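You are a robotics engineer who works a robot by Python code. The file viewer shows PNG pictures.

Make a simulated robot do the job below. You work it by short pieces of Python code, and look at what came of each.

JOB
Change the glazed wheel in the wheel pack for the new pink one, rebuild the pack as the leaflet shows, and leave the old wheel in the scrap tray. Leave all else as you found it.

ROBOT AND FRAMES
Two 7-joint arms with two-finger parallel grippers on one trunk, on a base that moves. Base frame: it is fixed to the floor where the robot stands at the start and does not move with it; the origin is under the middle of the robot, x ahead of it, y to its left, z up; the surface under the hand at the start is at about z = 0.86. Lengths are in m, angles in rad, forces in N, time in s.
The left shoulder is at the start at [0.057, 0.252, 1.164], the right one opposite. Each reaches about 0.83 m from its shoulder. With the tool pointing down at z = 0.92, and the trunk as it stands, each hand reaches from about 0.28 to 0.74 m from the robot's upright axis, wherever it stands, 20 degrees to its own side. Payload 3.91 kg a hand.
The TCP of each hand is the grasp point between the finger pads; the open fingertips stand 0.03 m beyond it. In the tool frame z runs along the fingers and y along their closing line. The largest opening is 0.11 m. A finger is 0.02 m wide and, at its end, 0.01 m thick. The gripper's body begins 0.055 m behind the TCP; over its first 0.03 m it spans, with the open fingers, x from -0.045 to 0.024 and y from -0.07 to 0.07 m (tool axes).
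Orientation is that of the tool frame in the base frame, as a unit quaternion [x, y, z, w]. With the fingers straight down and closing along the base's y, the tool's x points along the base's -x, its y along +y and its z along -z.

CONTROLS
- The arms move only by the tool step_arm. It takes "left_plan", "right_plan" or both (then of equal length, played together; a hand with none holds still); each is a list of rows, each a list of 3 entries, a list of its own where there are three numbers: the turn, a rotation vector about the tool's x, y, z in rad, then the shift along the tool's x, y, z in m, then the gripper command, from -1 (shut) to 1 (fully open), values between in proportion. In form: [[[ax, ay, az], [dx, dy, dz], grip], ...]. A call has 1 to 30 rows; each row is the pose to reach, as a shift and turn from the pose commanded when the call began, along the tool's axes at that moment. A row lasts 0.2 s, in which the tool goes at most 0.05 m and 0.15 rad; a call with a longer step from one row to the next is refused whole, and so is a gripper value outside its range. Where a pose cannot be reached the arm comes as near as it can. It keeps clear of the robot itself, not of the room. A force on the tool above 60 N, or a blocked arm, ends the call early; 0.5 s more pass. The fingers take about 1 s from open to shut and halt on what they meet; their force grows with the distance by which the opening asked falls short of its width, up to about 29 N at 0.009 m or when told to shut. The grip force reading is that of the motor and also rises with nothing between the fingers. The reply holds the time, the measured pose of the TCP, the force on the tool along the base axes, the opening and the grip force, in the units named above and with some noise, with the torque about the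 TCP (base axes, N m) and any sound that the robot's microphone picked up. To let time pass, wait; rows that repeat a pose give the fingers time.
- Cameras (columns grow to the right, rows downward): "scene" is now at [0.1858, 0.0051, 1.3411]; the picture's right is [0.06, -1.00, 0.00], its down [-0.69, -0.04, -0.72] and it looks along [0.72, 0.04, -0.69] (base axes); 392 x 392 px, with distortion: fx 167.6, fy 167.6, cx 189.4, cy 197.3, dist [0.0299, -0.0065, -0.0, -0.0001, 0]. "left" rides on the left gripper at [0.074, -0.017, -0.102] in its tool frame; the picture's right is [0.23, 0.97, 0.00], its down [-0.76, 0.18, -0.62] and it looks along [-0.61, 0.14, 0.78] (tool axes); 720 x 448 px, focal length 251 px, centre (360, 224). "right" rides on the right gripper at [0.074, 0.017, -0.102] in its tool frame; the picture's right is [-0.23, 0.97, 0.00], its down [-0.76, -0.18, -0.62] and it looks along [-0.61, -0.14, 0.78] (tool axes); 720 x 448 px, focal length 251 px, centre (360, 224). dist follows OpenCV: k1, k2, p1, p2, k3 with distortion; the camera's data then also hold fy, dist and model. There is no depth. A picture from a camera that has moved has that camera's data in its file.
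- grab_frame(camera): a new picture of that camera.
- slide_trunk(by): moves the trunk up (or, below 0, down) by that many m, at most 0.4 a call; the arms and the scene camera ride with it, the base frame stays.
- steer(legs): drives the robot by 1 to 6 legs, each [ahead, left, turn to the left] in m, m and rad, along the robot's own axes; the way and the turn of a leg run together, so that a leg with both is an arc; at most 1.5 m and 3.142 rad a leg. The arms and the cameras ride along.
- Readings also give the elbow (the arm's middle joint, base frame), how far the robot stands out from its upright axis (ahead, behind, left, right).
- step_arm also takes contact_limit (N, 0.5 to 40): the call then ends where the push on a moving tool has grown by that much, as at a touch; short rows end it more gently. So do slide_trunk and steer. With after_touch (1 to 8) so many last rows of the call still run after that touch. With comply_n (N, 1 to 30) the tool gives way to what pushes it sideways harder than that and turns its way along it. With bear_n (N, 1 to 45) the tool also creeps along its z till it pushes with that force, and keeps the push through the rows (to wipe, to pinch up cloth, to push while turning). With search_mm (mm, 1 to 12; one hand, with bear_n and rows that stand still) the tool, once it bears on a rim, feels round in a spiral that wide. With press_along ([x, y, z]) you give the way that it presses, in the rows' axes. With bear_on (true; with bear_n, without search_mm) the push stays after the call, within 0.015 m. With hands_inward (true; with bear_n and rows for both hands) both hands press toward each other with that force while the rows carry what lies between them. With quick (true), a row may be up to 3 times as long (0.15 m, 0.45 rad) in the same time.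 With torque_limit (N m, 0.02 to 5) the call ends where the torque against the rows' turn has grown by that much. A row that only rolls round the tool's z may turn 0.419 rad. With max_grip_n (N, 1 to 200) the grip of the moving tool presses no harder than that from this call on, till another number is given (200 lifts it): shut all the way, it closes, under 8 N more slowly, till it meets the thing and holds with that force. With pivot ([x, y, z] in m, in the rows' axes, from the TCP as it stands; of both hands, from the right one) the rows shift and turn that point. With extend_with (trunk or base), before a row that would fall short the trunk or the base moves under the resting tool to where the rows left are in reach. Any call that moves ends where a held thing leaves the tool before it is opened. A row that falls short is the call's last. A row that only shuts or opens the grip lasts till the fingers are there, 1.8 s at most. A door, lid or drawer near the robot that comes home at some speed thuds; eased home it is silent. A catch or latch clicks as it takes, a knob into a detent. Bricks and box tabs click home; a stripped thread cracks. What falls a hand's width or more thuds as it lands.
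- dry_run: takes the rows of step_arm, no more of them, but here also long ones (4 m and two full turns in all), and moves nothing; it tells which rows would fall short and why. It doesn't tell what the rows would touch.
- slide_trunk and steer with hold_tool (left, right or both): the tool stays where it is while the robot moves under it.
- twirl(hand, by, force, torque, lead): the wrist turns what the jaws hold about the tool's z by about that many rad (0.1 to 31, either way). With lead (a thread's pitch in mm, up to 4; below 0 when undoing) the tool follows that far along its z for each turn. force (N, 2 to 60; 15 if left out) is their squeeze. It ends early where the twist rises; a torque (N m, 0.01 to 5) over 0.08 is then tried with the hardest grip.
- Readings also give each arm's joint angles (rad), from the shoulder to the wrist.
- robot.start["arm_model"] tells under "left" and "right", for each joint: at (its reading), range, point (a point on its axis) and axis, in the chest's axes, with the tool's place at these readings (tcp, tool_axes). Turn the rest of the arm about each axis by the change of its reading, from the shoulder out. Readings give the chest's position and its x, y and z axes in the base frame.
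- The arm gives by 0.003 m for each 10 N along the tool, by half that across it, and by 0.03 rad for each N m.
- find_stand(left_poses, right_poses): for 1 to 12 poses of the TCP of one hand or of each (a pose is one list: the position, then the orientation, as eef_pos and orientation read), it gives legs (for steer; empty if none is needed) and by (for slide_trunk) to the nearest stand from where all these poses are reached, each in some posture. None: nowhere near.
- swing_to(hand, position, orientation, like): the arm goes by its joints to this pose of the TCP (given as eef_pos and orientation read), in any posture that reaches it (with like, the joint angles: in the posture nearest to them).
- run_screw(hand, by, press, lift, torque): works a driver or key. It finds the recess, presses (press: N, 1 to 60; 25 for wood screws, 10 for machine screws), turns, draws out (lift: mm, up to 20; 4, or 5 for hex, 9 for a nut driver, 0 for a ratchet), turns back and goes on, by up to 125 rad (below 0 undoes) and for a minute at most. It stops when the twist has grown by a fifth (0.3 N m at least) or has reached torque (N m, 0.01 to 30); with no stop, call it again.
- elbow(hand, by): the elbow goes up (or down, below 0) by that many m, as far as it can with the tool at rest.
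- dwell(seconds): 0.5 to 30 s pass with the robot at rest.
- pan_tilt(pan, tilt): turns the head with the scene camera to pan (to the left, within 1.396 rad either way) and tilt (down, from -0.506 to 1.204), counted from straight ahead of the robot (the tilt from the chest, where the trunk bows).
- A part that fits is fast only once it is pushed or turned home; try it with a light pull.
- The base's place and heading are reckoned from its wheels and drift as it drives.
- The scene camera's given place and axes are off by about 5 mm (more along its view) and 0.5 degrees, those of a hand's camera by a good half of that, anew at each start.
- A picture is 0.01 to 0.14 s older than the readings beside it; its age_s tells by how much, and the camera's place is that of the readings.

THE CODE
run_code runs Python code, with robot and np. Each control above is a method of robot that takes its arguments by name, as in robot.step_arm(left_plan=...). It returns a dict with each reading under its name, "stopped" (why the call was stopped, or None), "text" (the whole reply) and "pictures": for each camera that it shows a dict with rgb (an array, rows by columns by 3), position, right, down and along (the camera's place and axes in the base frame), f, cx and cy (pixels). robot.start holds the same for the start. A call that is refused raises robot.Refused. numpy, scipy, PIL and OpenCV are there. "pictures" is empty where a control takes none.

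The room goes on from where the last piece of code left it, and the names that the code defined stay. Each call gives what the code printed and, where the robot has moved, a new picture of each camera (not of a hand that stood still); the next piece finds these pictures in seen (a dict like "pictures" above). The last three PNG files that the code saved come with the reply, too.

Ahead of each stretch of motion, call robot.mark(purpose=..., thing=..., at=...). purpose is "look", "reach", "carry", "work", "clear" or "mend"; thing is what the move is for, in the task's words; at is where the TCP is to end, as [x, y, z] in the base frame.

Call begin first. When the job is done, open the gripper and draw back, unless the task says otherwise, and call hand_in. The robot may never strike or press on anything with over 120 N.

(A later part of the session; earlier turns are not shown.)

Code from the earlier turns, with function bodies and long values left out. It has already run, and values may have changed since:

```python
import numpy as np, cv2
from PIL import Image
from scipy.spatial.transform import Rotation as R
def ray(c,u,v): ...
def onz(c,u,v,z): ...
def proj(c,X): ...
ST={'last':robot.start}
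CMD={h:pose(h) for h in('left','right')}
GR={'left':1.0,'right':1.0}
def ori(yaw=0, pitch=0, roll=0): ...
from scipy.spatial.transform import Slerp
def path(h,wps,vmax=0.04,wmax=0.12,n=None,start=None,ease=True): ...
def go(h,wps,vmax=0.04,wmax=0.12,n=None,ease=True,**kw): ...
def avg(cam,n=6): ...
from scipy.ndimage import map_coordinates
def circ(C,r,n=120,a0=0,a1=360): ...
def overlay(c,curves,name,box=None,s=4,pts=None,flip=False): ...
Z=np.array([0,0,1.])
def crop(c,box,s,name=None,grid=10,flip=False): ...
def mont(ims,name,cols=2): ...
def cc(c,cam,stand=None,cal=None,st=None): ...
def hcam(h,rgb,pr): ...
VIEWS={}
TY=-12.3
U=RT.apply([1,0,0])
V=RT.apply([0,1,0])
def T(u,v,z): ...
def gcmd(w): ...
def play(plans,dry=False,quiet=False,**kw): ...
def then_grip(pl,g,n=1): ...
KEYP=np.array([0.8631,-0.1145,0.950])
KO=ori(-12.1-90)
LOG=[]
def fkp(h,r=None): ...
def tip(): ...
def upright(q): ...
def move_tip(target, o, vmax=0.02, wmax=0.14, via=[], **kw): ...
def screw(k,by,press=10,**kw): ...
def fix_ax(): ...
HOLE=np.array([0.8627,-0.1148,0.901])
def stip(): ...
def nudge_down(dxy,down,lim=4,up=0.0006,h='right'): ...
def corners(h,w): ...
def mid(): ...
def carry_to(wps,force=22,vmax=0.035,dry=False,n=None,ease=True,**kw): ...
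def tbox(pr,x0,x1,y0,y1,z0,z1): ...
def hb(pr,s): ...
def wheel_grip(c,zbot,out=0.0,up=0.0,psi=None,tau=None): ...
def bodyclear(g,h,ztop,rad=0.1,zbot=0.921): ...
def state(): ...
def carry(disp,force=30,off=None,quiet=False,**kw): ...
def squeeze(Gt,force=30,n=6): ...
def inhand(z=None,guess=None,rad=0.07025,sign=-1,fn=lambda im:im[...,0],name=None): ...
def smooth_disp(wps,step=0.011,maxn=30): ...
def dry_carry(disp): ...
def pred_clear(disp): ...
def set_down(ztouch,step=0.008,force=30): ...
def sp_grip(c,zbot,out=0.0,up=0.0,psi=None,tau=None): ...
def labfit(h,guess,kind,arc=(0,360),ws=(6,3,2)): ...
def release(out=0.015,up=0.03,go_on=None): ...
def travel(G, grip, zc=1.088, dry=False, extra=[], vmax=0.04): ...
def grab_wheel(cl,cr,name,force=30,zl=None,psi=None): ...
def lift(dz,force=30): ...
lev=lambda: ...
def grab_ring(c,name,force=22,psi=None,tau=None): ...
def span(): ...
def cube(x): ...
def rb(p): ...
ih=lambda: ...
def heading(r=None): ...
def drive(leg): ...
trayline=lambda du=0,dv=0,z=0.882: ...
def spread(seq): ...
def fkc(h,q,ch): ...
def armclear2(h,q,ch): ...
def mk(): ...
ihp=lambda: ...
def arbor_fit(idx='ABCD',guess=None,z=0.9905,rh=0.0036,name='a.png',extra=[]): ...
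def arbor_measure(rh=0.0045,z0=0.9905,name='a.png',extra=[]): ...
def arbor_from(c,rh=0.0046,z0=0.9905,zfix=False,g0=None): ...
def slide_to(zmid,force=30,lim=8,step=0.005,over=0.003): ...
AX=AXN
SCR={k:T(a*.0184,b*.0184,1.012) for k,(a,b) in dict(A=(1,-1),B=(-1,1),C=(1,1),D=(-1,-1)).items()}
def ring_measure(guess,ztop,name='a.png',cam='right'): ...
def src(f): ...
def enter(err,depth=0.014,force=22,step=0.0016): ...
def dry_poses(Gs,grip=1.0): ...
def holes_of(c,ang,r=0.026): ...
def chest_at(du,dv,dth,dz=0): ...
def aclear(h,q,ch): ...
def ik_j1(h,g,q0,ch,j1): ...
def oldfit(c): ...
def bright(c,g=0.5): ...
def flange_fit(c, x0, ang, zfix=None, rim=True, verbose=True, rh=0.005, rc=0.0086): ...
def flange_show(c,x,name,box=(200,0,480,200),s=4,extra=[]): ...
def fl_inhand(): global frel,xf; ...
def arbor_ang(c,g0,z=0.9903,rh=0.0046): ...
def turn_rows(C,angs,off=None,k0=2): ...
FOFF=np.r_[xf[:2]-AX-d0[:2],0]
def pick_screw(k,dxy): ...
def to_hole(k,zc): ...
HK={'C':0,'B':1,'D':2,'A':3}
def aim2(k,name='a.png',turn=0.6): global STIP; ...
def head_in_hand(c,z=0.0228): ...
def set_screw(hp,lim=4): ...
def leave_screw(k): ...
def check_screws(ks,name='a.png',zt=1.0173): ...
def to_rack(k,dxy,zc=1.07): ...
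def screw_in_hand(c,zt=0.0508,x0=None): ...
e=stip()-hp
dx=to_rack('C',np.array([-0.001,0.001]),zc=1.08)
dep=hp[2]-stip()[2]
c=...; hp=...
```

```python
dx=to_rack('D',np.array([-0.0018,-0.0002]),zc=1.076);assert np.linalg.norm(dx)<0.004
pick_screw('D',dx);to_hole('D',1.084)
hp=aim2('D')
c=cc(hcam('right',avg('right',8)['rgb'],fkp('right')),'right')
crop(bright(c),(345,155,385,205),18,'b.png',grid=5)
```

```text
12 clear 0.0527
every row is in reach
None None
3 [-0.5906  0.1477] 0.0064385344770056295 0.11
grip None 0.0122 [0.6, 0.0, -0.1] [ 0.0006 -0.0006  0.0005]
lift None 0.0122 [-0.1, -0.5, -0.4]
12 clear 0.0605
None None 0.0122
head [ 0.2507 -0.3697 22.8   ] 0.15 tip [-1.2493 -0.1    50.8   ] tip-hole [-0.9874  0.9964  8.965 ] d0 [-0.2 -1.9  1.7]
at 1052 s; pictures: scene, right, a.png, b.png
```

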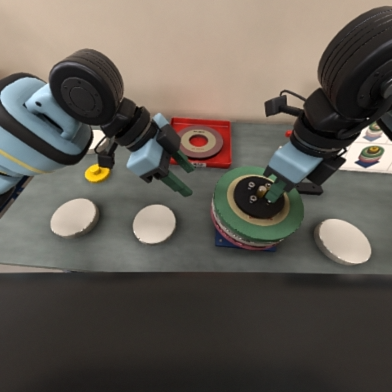

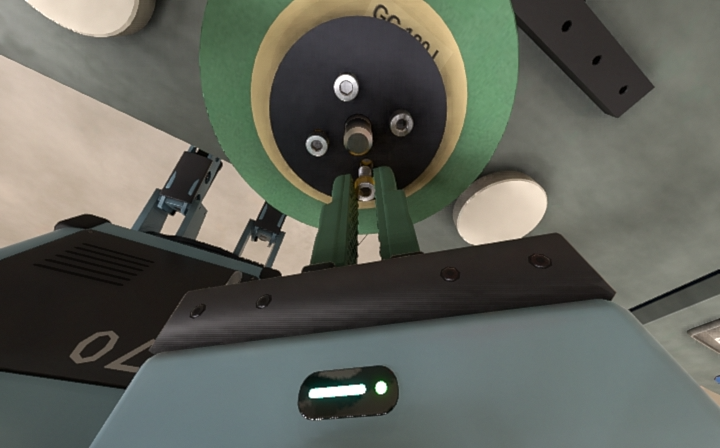

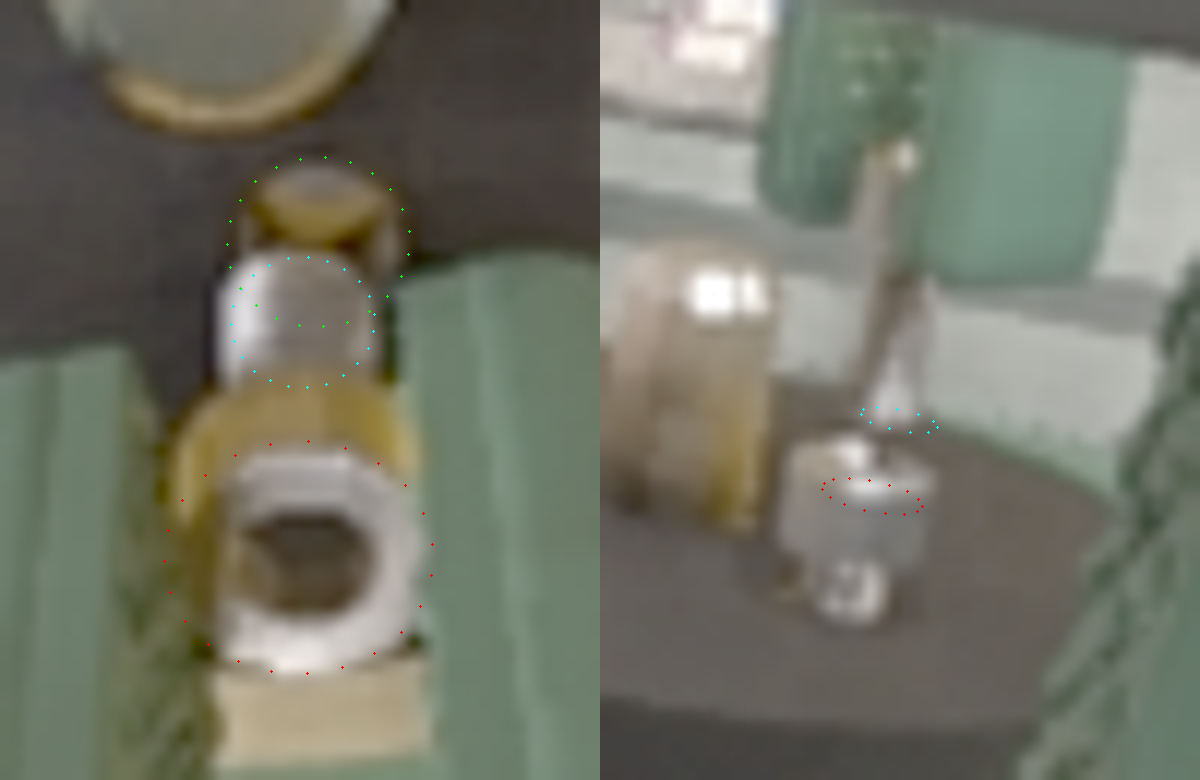

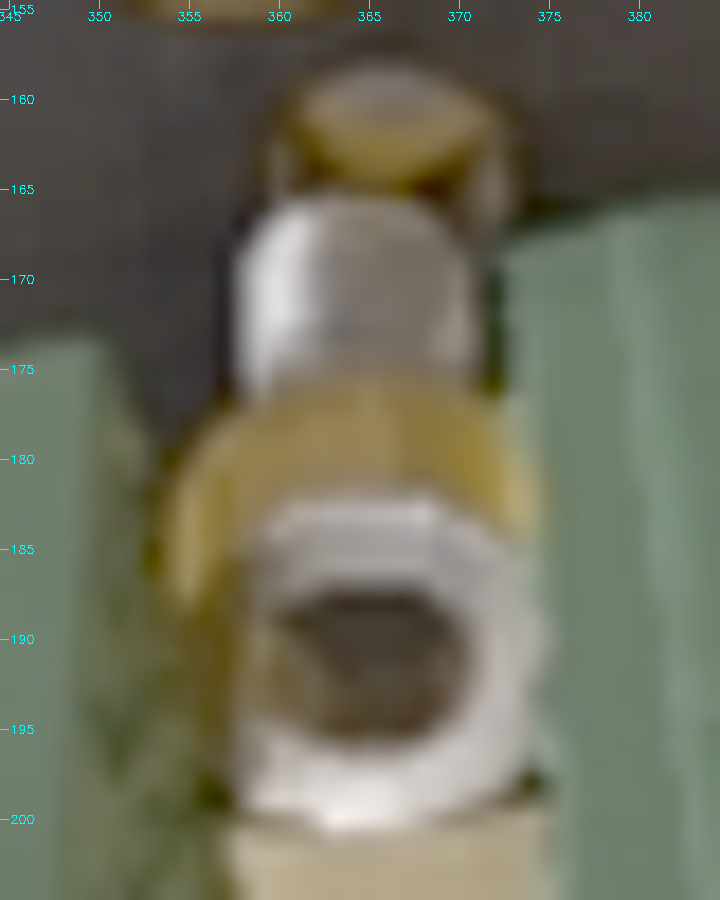

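```python
STIP=np.array([-0.0004,-0.0004,0.0508]);print((stip()-hp)*1000)
r=set_screw(hp);dep=hp[2]-stip()[2]
if dep>0.0118:
    leave_screw('D');c,cl_,d0=check_screws('ABCD')
else:
    hp=aim2('D')
```

```text
[-0.4299  1.7039  8.9621]
t 1054.2 stopped stopped in row 8 (right hand): the force on the tool changed by as much as was asked; the commanded pose now lies on the row's line, as far along as the tool got
right [0.6021, 0.0973, 1.0422] [0.96, 0.279, -0.003, -0.002] F [0.5, 3.7, -1.1] T [0.09, -0.03, 0.0] open 0.0122 gf 29.2
   right joints allow a turn about the tool's z of : [2.269, -3.665]
   stopped in row 8 (right hand) : the force on the tool changed by as much as was asked; the commanded pose now lies on the row's line, as far along as the tool got
tip below flange top 13.573013030744319 xy [-0.0069 -0.6472]
None None 0.0222
at 1056 s; pictures: scene, right, a.png
```

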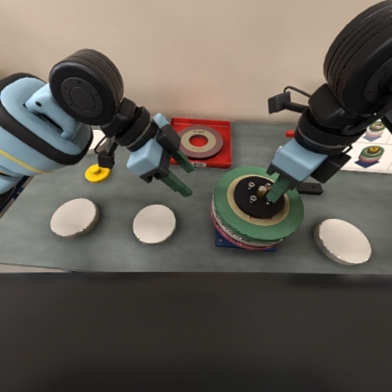

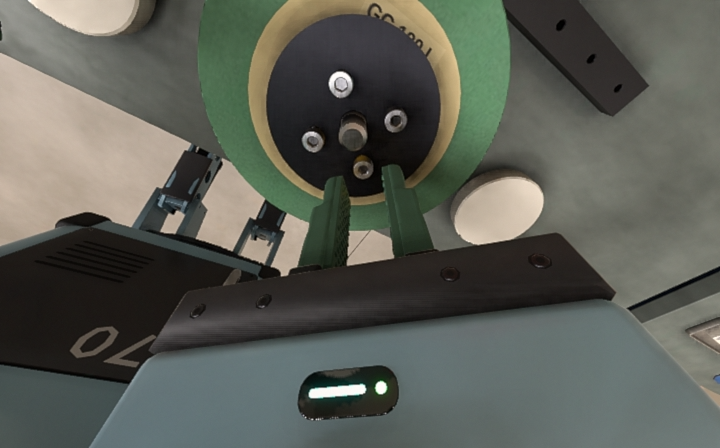

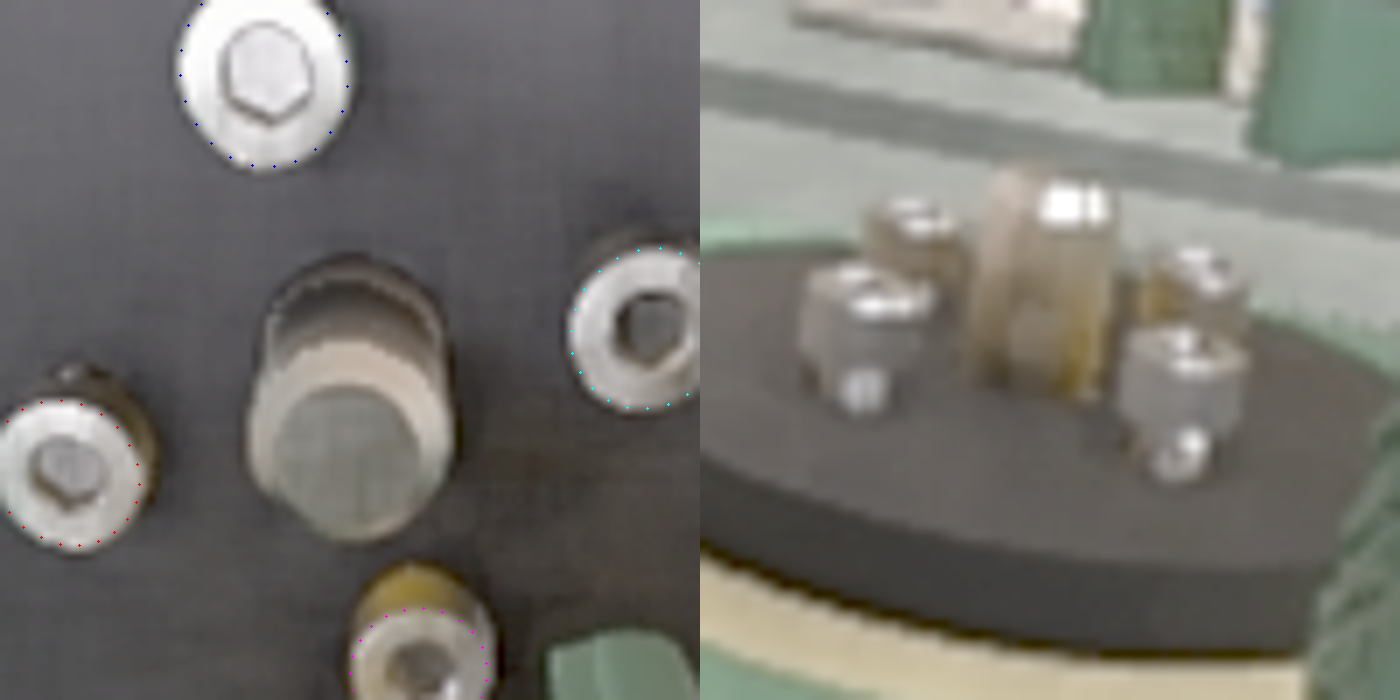

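```python
p,q=CMD['right'];hv=KEYP+[-0.0005,-0.001,0.068];sl=Slerp([0,1],R.concatenate([q,KO]));g=gcmd(0.04)
f=lambda s,z:np.r_[p[:2]+(hv[:2]-p[:2])*s,z]
pl=path('right',[(f(0.2,1.078),sl(0.2),GR['right']),(f(0.85,1.055),sl(0.9),g),(hv,KO,g)],vmax=0.04)
d=play({'right':(pl[0]+[(KEYP,KO),(KEYP+[0,0,0.08],KO)],pl[1]+[g,g])},dry=True);assert 'every row is in reach' in d['text']
robot.mark(purpose='reach',thing='hex key',at=list(KEYP))
r=play({'right':pl},quiet=True);print(r['stopped'],r.get('heard'),r['right_joint angles'],r['right_elbow'])
c=cc(hcam('right',avg('right',6)['rgb'],fkp('right')),'right')
Kc=np.r_[KEYP[:2],0.968]
overlay(c,[np.linspace(Kc-0.05*V,Kc+0.05*V,21),np.linspace(Kc,Kc-0.1*Z,21),circ(HOLE,0.004,12)],'a.png',(280,20,460,260),4)
```

```text
every row is in reach
None None [2.009, 0.586, -1.461, 0.876, -1.639, 1.677, -1.201] [0.5587, -0.1334, 1.1763]
at 1059 s; pictures: scene, right, a.png
```

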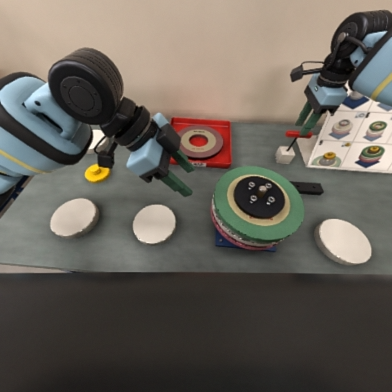

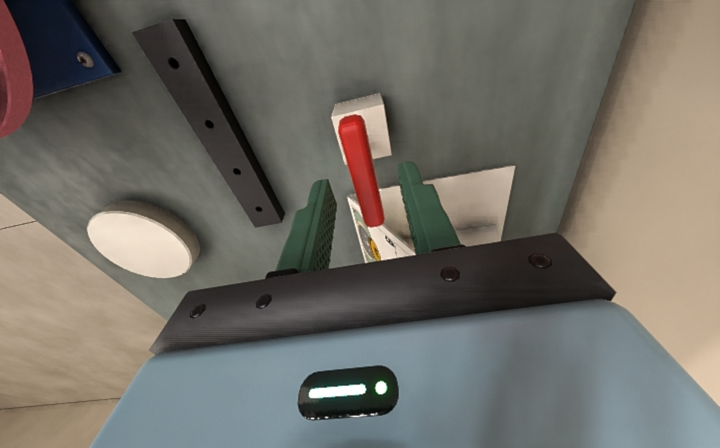

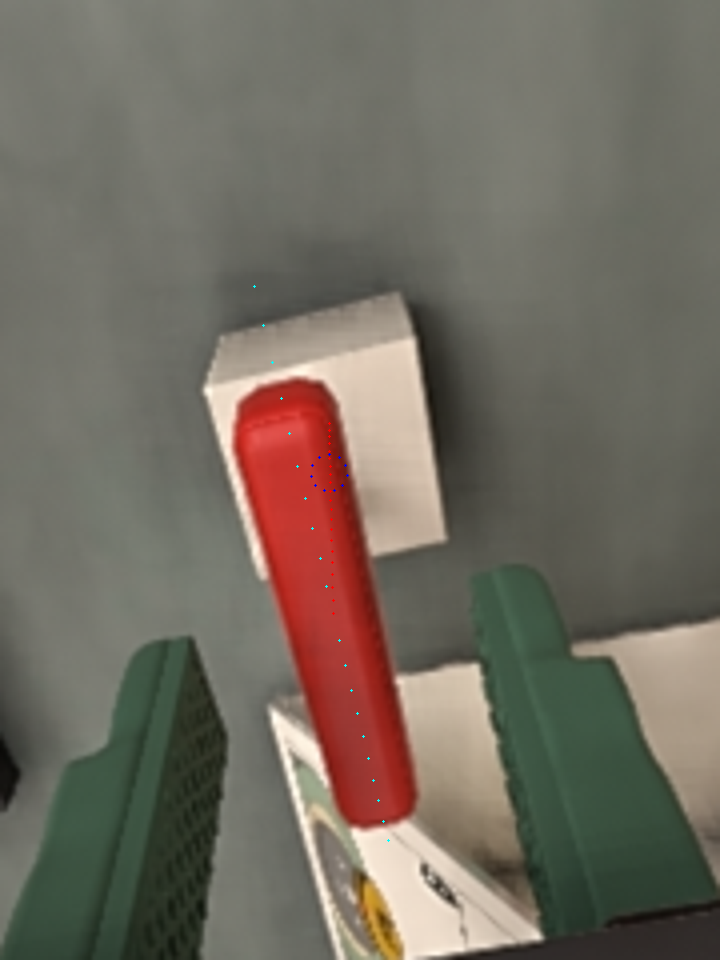

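```python
for z in(0.972,0.975,0.978):
    a=onz(c,352.2,125.5,z);b=onz(c,374.3,226.3,z);print(z,np.linalg.norm(a-b).round(4),((a+b)/2-KEYP)[:2]*1000,np.degrees(np.arctan2(*(a-b)[1::-1]))-90-TY)
bl=[onz(c,*p_,0.901) for p_ in((331,117.3),(383.8,104.3),(391.5,155),(345,165))];print('block centre',(np.mean(bl,0)-HOLE)*1000,[np.linalg.norm(bl[i]-bl[i-1]).round(4) for i in range(4)])
BLK=np.mean(bl,0)
```

```text
0.972 0.0756 [-1.0429 -5.2206] -1.1097633439349686
0.975 0.074 [-0.396  -3.6721] -1.1097633439349401
0.978 0.0725 [ 0.2509 -2.1236] -1.1097633439349117
block centre [1.1106 0.2909 0.    ] [np.float64(0.0438), np.float64(0.0443), np.float64(0.0439), np.float64(0.0438)]
at 1059 s; pictures: none, as the robot has not moved
```

```python
c2=cc(VIEWS['Rpost'][0],'right');cs_=cc(avg('scene',12),'scene');cl_=cc(hcam('left',avg('left',10)['rgb'],fkp('left')),'left')
vert=np.linspace(BLK,BLK+0.075*Z,16)
ims=[]
for cam_,half,s in((c2,48,6),(cs_,24,12),(cl_,24,12)):
    u_=proj(cam_,BLK+0.04*Z)[0].round().astype(int);ims.append(overlay(cam_,[vert,np.linspace(BLK+0.067*Z-0.0375*V,BLK+0.067*Z+0.0375*V,3)],None,(u_[0]-half,u_[1]-half,u_[0]+half,u_[1]+half),s))
mont(ims,'a.png',3)
```

```text
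at 1059 s; pictures: a.png
```

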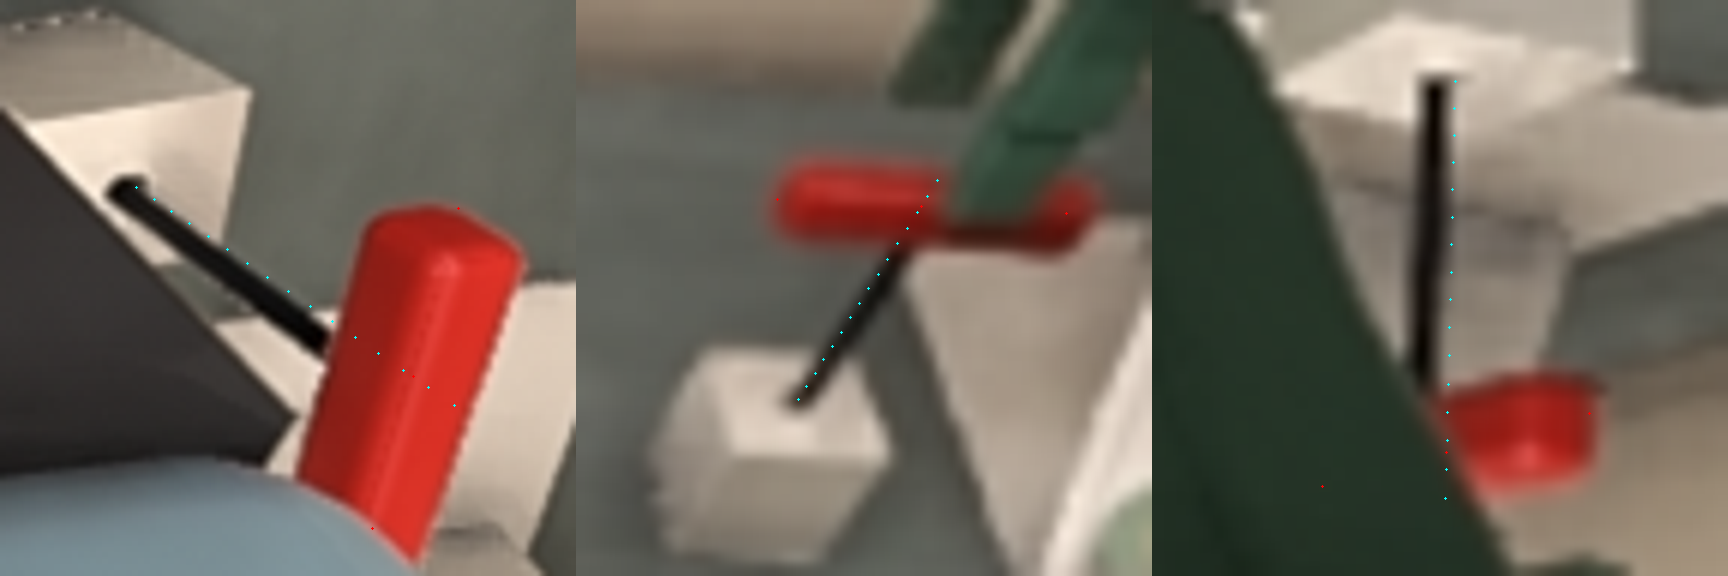

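```python
def shaft_plane(cam_,P0,P1,w=5,n=14):
    g=cam_['rgb'].astype(float).mean(2);a,b=proj(cam_,np.array([P0,P1]));t=(b-a)/np.linalg.norm(b-a);nn=np.array([t[1],-t[0]]);pts=[];ss=np.arange(-w,w+0.01,0.2)
    for f_ in np.linspace(0,1,n):
        q_=a+(b-a)*f_;pr=map_coordinates(g,(q_+ss[:,None]*nn).T[::-1],order=1);thr=(pr.min()+min(pr[0],pr[-1]))/2;ww=np.maximum(thr-pr,0)
        if ww.sum()>0: pts.append(q_+nn*(ww@ss)/ww.sum())
    D=np.array([ray(cam_,*p_)[1] for p_ in pts]);D/=np.linalg.norm(D,axis=1)[:,None];nrm=np.linalg.svd(D)[2][-1];return nrm,np.abs(D@nrm).max()*251
Ns=[]
for cam_,z0,z1,w in((c2,0.006,0.044,7),(cs_,0.008,0.046,3),(cl_,0.008,0.05,5)):
    n_,e=shaft_plane(cam_,BLK+z0*Z,BLK+z1*Z,w);Ns.append(n_);print(np.array([n_@U,n_@V,n_[2]]).round(3),round(e,2))
A=np.array([[n_@U,n_@V] for n_ in Ns]);b=-np.array([n_[2] for n_ in Ns]);s_=np.linalg.lstsq(A,b,rcond=None);print('lean u,v deg',np.degrees(s_[0]),np.degrees(A@s_[0]-b))
```

```text
[0.722 0.691 0.025] 0.11
[-0.542 -0.839 -0.042] 0.18
[0.844 0.535 0.024] 0.12
lean u,v deg [ 0.4611 -3.0219] [-0.3096 -0.146   0.171 ]
at 1059 s; pictures: none, as the robot has not moved
```

```python
KO2=R.from_rotvec(U*np.radians(2.5))*R.from_euler('z',-0.7,degrees=True)*KO;gp=KEYP+[0.0,-0.0025,0];ax=-KO2.apply([0,0,1])
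r=play({'right':then_grip(path('right',[(gp+ax*0.04,KO2,gcmd(0.035)),(gp,KO2,gcmd(0.032))],vmax=0.018),-1)},quiet=True);print(r['stopped'],r['right_opening'],r['right_force'],r['right_finger_force'],(fkp('right')[0]-gp)*1000)
assert 0.008<r['right_opening']<0.025
KG=fkp('right')
robot.mark(purpose='carry',thing='hex key',at=list(np.r_[SCR['A'][:2],1.11]))
p=CMD['right'][0]
r=go('right',[(p+ax*0.03,KO2),(p+ax*0.052,KO2)],n=11,ease=False,contact_limit=8,quiet=True);print(r['stopped'],r.get('heard'),r['right_opening'],r['right_force'])
c=cc(hcam('right',avg('right',6)['rgb'],fkp('right')),'right');p,q=fkp('right')
overlay(c,[np.array([p+q.apply([0,0,z]) for z in np.arange(0.03,0.0905,0.006)])],'a.png',(330,120,400,220),10)
```

```text
None 0.0155 [0.3, -0.1, 0.0] 28.9 [-0.8935 -0.5367  0.5504]
None None 0.0155 [0.9, 0.3, -0.2]
at 1064 s; pictures: scene, right, a.png
```

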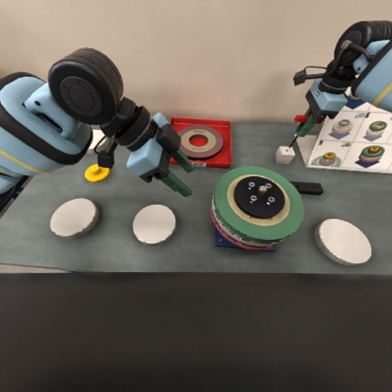

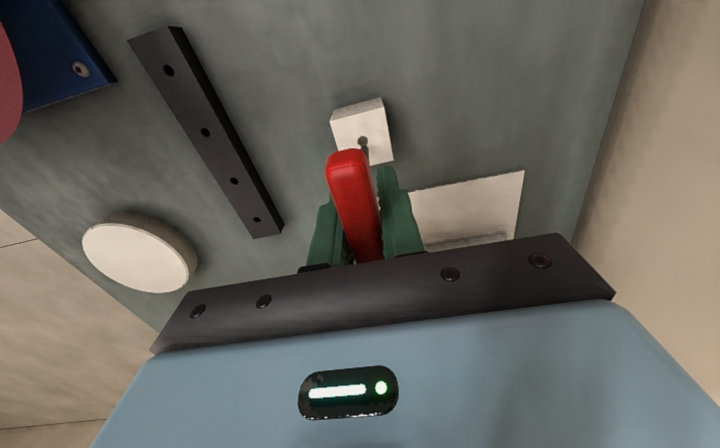

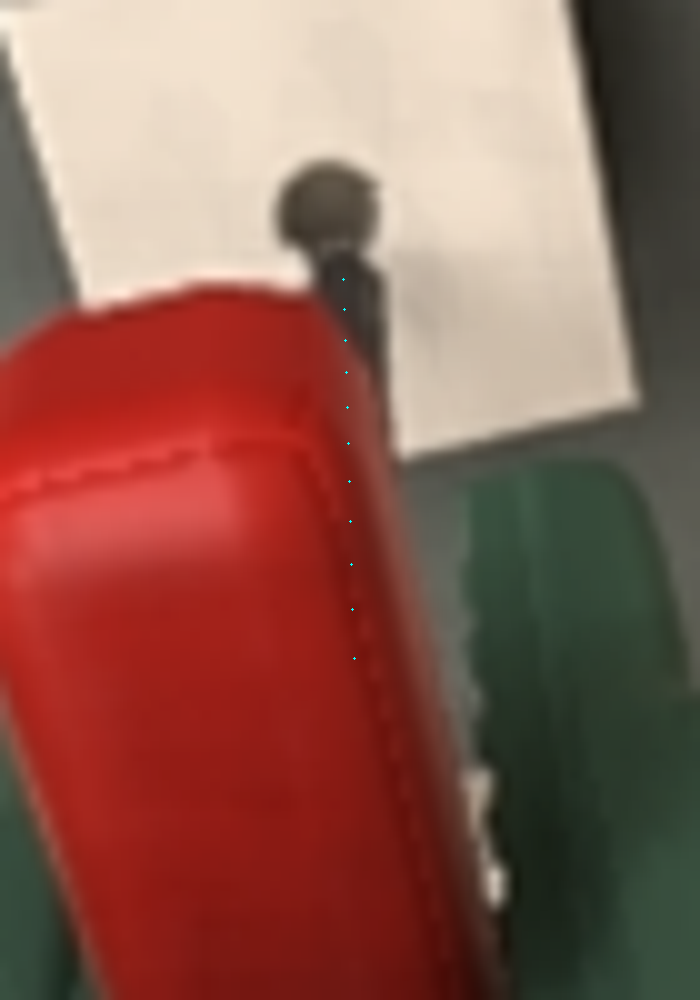

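```python
base={'text','pictures','trunk travel left (down, up)','robot x, y, heading','stands out','chest position','chest axes','head pan, tilt'}
for r_ in LOG:
    if 'turned' in r_: print({a:b for a,b in r_.items() if a not in base and not a.startswith('left') and not a.startswith('right')},r_['right_torque'])
print([k for k in VIEWS])
```

```text
{'stopped': None, 't': 93.4, 'turned': -14.765} [-0.02, -0.02, 0.0]
{'stopped': None, 't': 148.4, 'turned': -10.018} [0.01, 0.02, 0.02]
{'stopped': None, 't': 212.8, 'turned': -5.603} [0.05, -0.01, 0.0]
{'stopped': None, 't': 278.3, 'turned': -15.132} [0.01, 0.0, 0.01]
{'stopped': None, 't': 336.4, 'turned': -14.085} [-0.01, -0.03, -0.02]
{'stopped': None, 't': 403.9, 'turned': -13.718} [0.05, -0.01, 0.02]
{'stopped': None, 't': 461.1, 'turned': -14.067} [0.03, -0.01, 0.02]
{'stopped': None, 't': 516.0, 'turned': -6.475} [-0.01, 0.0, -0.01]
{'stopped': None, 't': 584.5, 'turned': -15.097} [0.01, -0.01, 0.01]
{'stopped': None, 't': 643.1, 'turned': -13.195} [0.01, 0.02, 0.04]
['R0', 'L0', 'R2', 'S1', 'S2', 'R3', 'L3', 'S3', 'LF', 'L4', 'R4', 'S4', 'S5', 'L6', 'R6', 'S6', 'R7', 'L7', 'L8', 'R8', 'S8', 'L9', 'R9', 'S9', 'L10', 'R10', 'S10', 'L11', 'R11', 'S11', 'L12', 'R12', 'S12', 'L13', 'R13', 'S13', 'L14', 'R14', 'S14', 'L15', 'R15', 'S15', 'L16', 'R16', 'S16', 'L17', 'R17', 'S17', 'L18', 'R18', 'S18', 'R19', 'L20', 'R20', 'S20', 'L21', 'R21', 'S21', 'tmp', 'L22', 'R22', 'S22', 'L23', 'R23', 'S23', 'L24', 'R24', 'S24', 'R25', 'L26', 'R26', 'S26', 'L27', 'R27', 'S27', 'L28', 'R28', 'S28', 'R29', 'R30', 'L31', 'R31', 'S31', 'L32', 'R32', 'S32', 'L33', 'R33', 'S33', 'Lx1', 'Rx1', 'Sx1', 'Lfl', 'Spre', 'Rpre', 'Lpre', 'Spost', 'Rpost', 'Lpost']
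at 1064 s; pictures: none, as the robot has not moved
```

```python
Lc=T(0.27,-0.40,0.95);sc=[]
for k,v in VIEWS.items():
    cam_=v[0]
    try:
        X=Lc-cam_['position'];z=X@cam_['along'];q_=proj(cam_,Lc)[0];Hh,Ww=cam_['rgb'].shape[:2]
        if z>0 and 30<q_[0]<Ww-30 and 20<q_[1]<(Hh-20 if k[0]=='S' else 260): sc.append((cam_['f']/z*abs(X@U)/np.linalg.norm(X),k,q_.round()))
    except Exception as e: pass
sc.sort(key=lambda s:-s[0]);print(sc[:12])
ims=[]
for s_,k,q_ in sc[:4]:
    im=VIEWS[k][0]['rgb'];ims.append(np.array(Image.fromarray(im).resize((im.shape[1]*448//im.shape[0],448))))
mont(ims,'a.png')
import glob,os;print(sorted(glob.glob('*.png')))
```

```text
[(np.float64(766.5815376648055), 'LF', array([406., 110.])), (np.float64(729.4808902491951), 'R33', array([637., 236.])), (np.float64(486.0438467508192), 'R2', array([528., 241.])), (np.float64(319.94961281811675), 'L0', array([ 95., 257.])), (np.float64(218.59605375814766), 'S2', array([277., 112.])), (np.float64(200.2815256926081), 'S1', array([281., 165.])), (np.float64(187.388799089118), 'S33', array([327., 137.])), (np.float64(186.60332305889074), 'Sx1', array([326., 137.])), (np.float64(185.38261755079256), 'Spre', array([325., 138.])), (np.float64(180.7809546522826), 'S10', array([349., 135.])), (np.float64(179.927694747029), 'S11', array([348., 136.])), (np.float64(179.7978858635439), 'S15', array([348., 136.]))]
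['a.png', 'b.png', 'c.png']
at 1064 s; pictures: a.png
```

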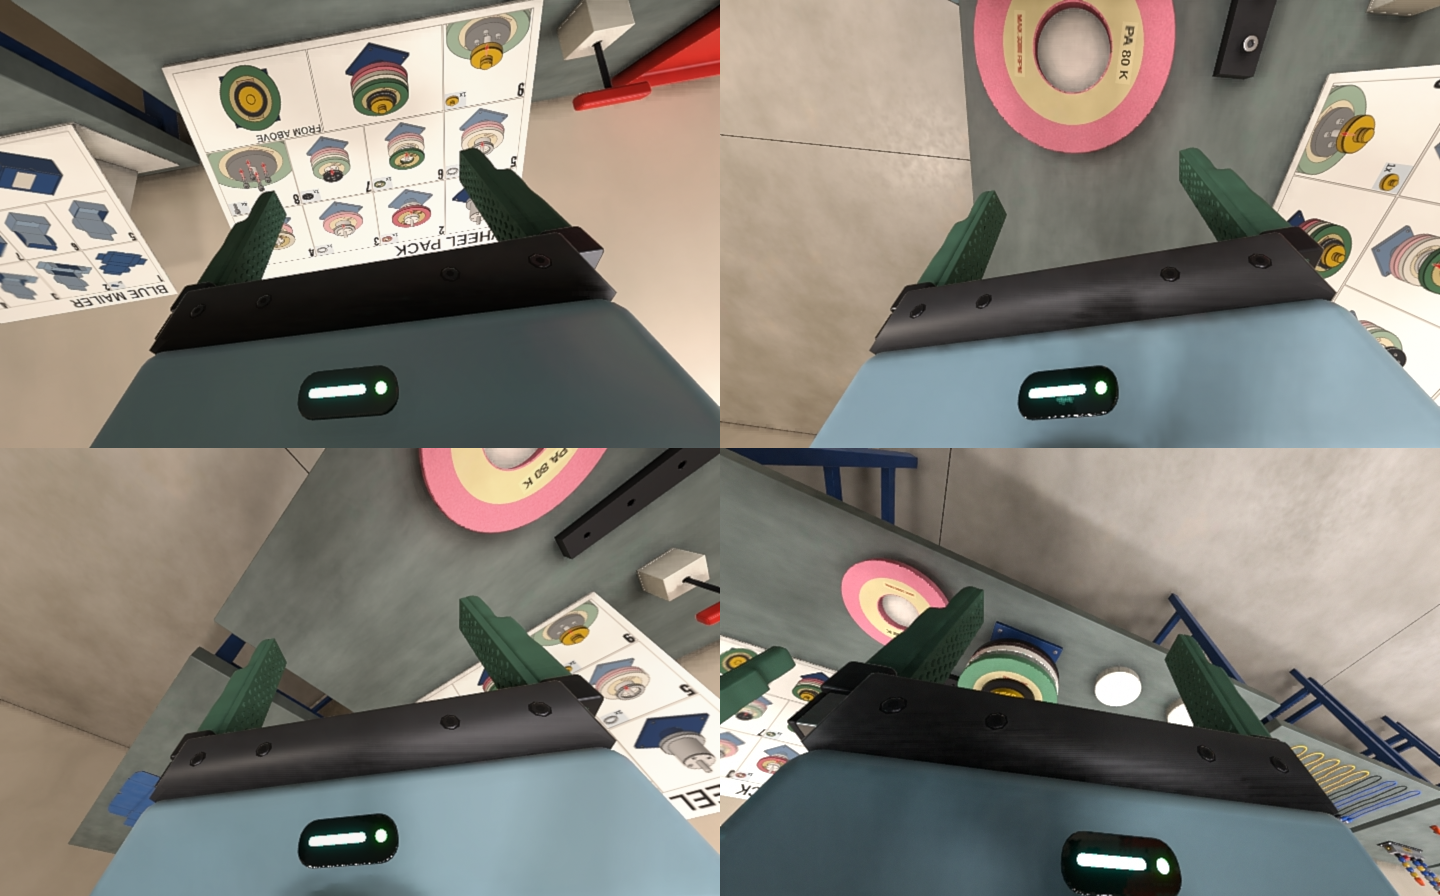

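```python
TIP=np.array([0.0003,0.0,0.089])
k='A';tg=np.r_[SCR[k][:2]+[-0.0004,-0.0012],1.0173+0.0065];t0=tip()
f=lambda s,z:np.r_[t0[:2]+(tg[:2]-t0[:2])*s,z]
r=move_tip(tg,KO,vmax=0.035,via=[(f(0.06,0.96),KO2),(f(0.45,1.035),KO),(f(0.9,1.042),KO)],quiet=True);print(r['stopped'],r.get('heard'))
d0=fix_ax();print(d0*1000,(tip()-SCR[k]-d0)*1000,SCR[k])
def key_view(k,name='a.png',zt=1.0173):
    c=cc(hcam('right',avg('right',8)['rgb'],fkp('right')),'right');d0=fix_ax();fc=np.r_[AX+d0[:2]+FOFF[:2],1.0040+d0[2]-0.0002];hs=holes_of(fc,45)
    cur=[circ(np.r_[hs[HK[k]][:2],zt+d0[2]],0.0065,24),circ(tip(),0.003,12),circ(np.r_[tip()[:2],zt+d0[2]],0.0005,6)];u_=proj(c,tip())[0].round().astype(int)
    im1=overlay(bright(c),cur,None,(u_[0]-25,u_[1]-25,u_[0]+25,u_[1]+25),14)
    cl_=cc(hcam('left',avg('left',8)['rgb'],fkp('left')),'left');u_=proj(cl_,T(0,0,1.018))[0].round().astype(int)
    im2=overlay(bright(cl_),cur[:2],None,(u_[0]-35,u_[1]-35,u_[0]+35,u_[1]+35),10,flip=True)
    mont([im1,im2],name);print('tip-head',(tip()-np.r_[hs[HK[k]][:2],zt+d0[2]])*1000)
key_view('A')
```

```text
None None
[ 0.4 -1.4 -0.7] [-2.3283  0.0323 12.8367] [0.6388 0.0898 1.012 ]
tip-head [-2.4943 -0.5042  7.5367]
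at 1067 s; pictures: scene, right, a.png
```

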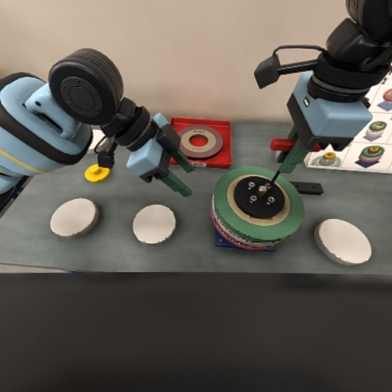

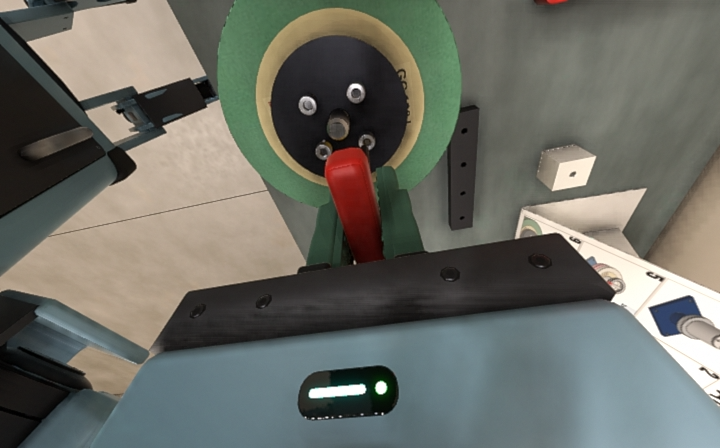

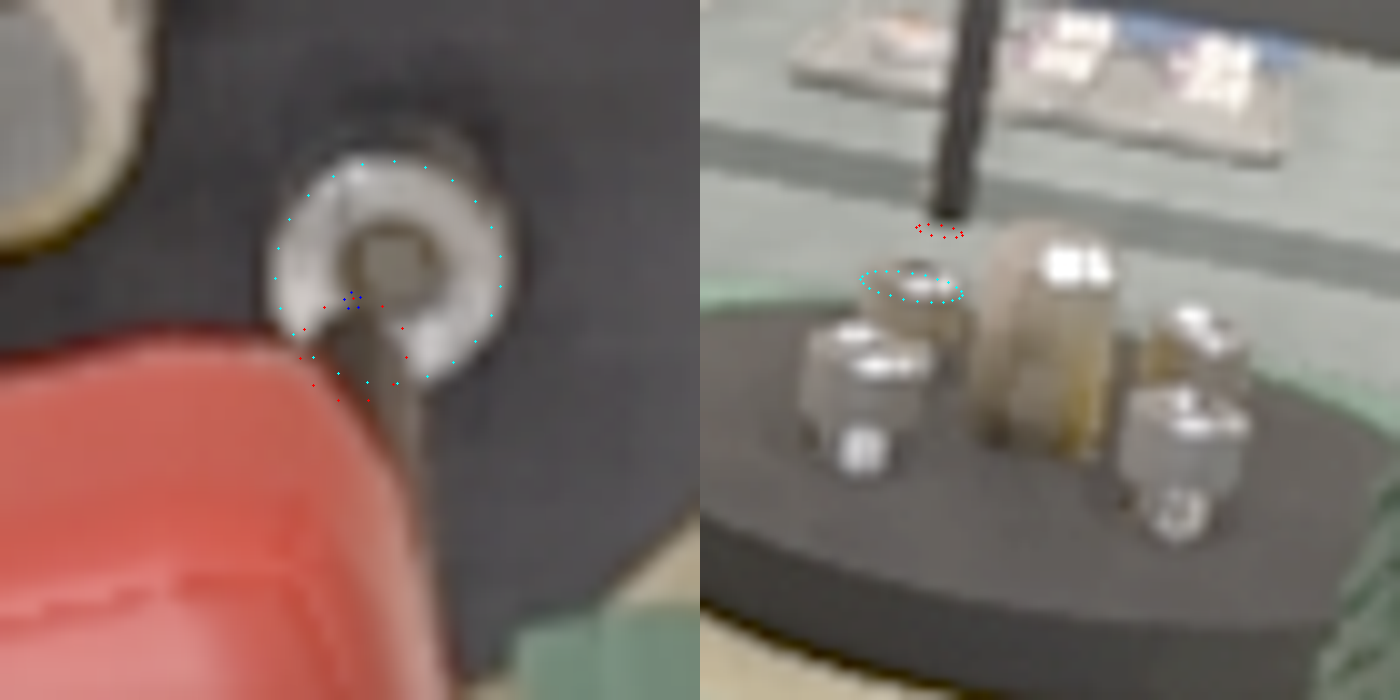

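```python
TURN={k:0.0 for k in 'ABCD'}
r=move_tip(tip()+[0.0024,0.0004,-0.0022],KO,quiet=True);key_view('A')
robot.mark(purpose='work',thing='screw 1 of the flange',at=list(fkp('right')[0]-[0,0,0.012]))
r=screw('A',40);print(r['text'][-600:])
key_view('A','b.png')
```

```text
tip-head [1.217  0.0622 5.3393]
{'stopped': None, 't': 1125.1, 'turned': 6.126} 2.532 [0.7, 1.1, -0.4] 0.0155
A turned 6.126 tip [-0.0002 -0.0004  0.0073]
0.6379, 0.0887, 1.1086]
right_orientation: [0.781, -0.624, 0.001, -0.002]
right_force: [0.7, 1.1, -0.4]
right_torque: [0.04, -0.01, -0.01]
right_opening: 0.0155
right_finger_force: 29.1
right_joint angles: [2.334, 0.785, -1.569, 2.077, -1.232, 1.667, 2.532]
right_elbow: [0.4987, -0.1828, 1.2603]
trunk travel left (down, up): [-0.43, 0.084]
robot x, y, heading: [0.2615, 0.3202, -0.122]
stands out: [0.465, 0.28, 0.466, 0.529]
chest position: [0.2971, 0.3123, 1.1776]
chest axes: [[0.9104, -0.113, -0.398], [0.1232, 0.9924, 0.0], [0.395, -0.049, 0.9174]]
head pan, tilt: [0.002, 0.998]
turned: 6.126
tip-head [-0.6525 -1.2905  1.1768]
at 1125 s; pictures: scene, right, a.png, b.png
```

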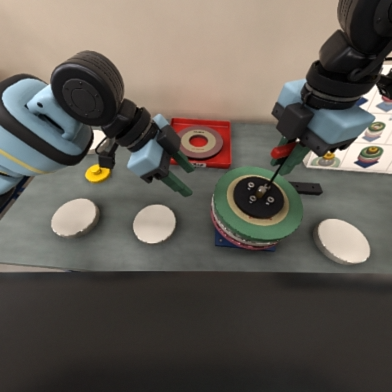

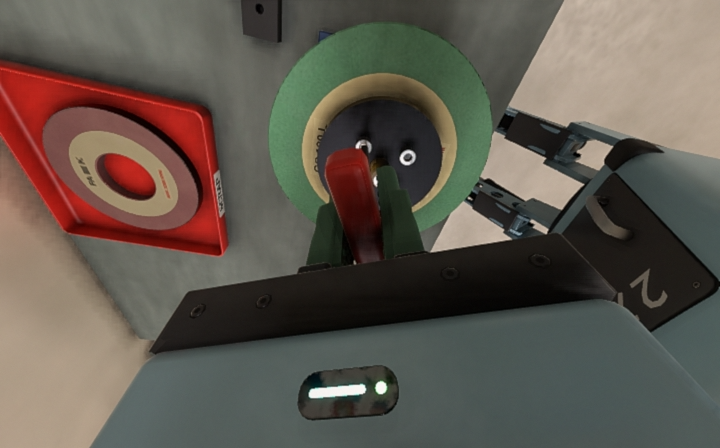

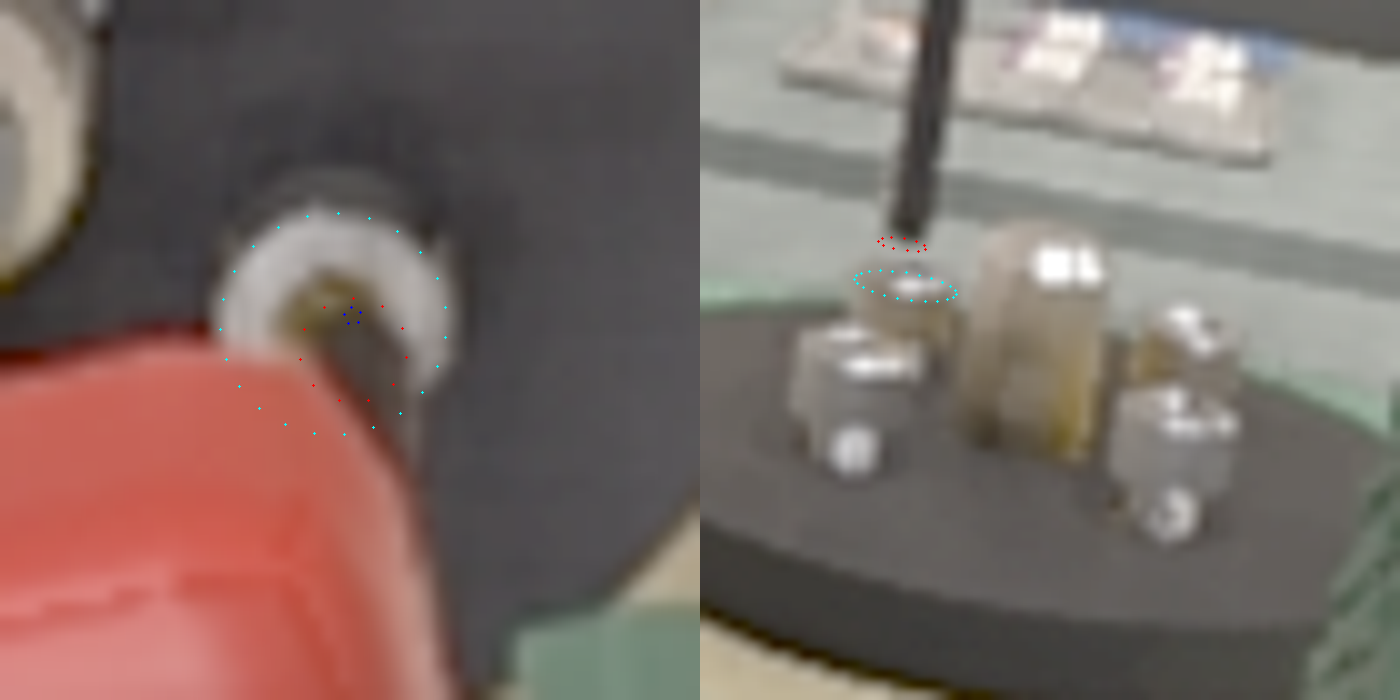

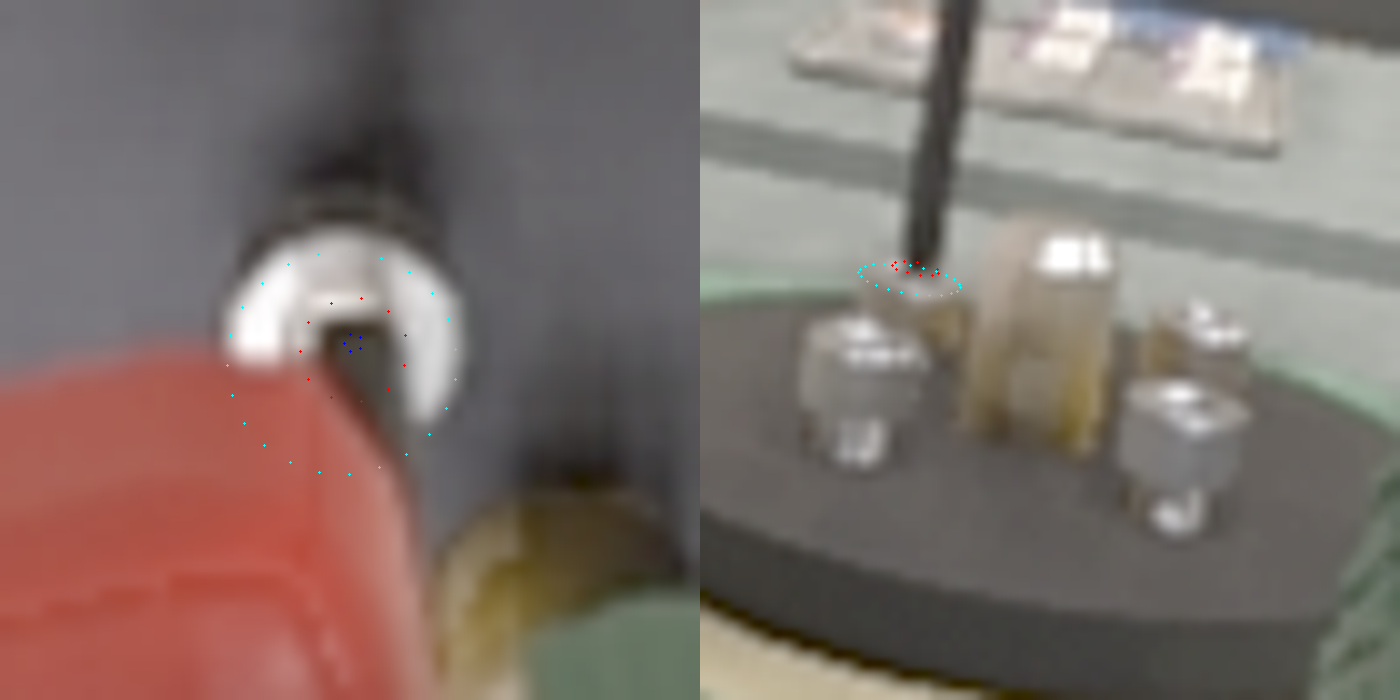

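```python
TIP=np.array([-0.0002,0.0,0.0878])
def head_pos(k,zt):
    d0=fix_ax();fc=np.r_[AX+d0[:2]+FOFF[:2],0];return np.r_[holes_of(fc,45)[HK[k]][:2],zt+d0[2]]
def zt_of(k): return max(1.012,1.0173-TURN[k]/(2*np.pi)*0.00125)
def unwind(target,o,via=[]):
    # turn the wrist back the way it came (yaw increasing)
    p,q=CMD['right'];t0=tip();x=q.apply([1,0,0]);y0=np.degrees(np.arctan2(-x[1],-x[0]));x=o.apply([1,0,0]);y1=np.degrees(np.arctan2(-x[1],-x[0]))
    j7=ST['last']['right_joint angles'][6];dy=(y1-y0)%360
    if dy-360>-60 and j7<0.5: dy-=360
    W=[(v,None) for v in via]+[(target,None)];ps,gs=path('right',W,0.012,0.14,start=(t0,q))
    N=max(len(ps),int(np.ceil(abs(np.radians(dy))/0.14))+1,3);ps,gs=path('right',W,0.012,0.14,n=N,start=(t0,q))
    lean=(upright(q).inv()*q).as_rotvec();out=[]
    for i in range(N):
        s=min(1,(i+1)/(N-1));rr=ori(y0+dy*s)*R.from_rotvec(lean*max(0,1-(i+1)/3));out.append((ps[i][0]-rr.apply(TIP),rr))
    return play({'right':(out,gs)},quiet=True)
def centre(k,tol=0.0009):
    hp=head_pos(k,zt_of(k));e=tip()-hp;print('tip over',k,(e*1000).round(1))
    if np.linalg.norm(e[:2])>tol or not 0.003<e[2]<0.009:
        move_tip(hp+[0,0,0.0045],upright(CMD['right'][1]),quiet=True);e2=tip()-head_pos(k,zt_of(k));print(' ->',(e2*1000).round(1))
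    return e
KAX={}
tg=np.r_[SCR['A'][:2]+[0.0004,-0.001],zt_of('A')+0.005]
r=unwind(tg,KO,via=[np.r_[tip()[:2],tg[2]]]);print(r['stopped'],r['right_joint angles']);e=centre('A');key_view('A',zt=zt_of('A'))
r=screw('A',40)
key_view('A','b.png',zt=zt_of('A'))
```

```text
None [2.18, 0.775, -1.393, 2.07, -1.286, 1.777, -0.141]
tip over A [0.8 0.6 4.1]
 -> [-0.3  0.9  5.3]
tip-head [-0.3442  0.9402  5.2734]
{'stopped': None, 't': 1184.1, 'turned': 13.544} 2.424 [0.2, 0.1, -1.0] 0.0155
A turned 19.67 tip [-0.0008  0.0001  0.0053]
tip-head [-0.0613 -1.0289  3.6544]
at 1184 s; pictures: scene, right, a.png, b.png
```

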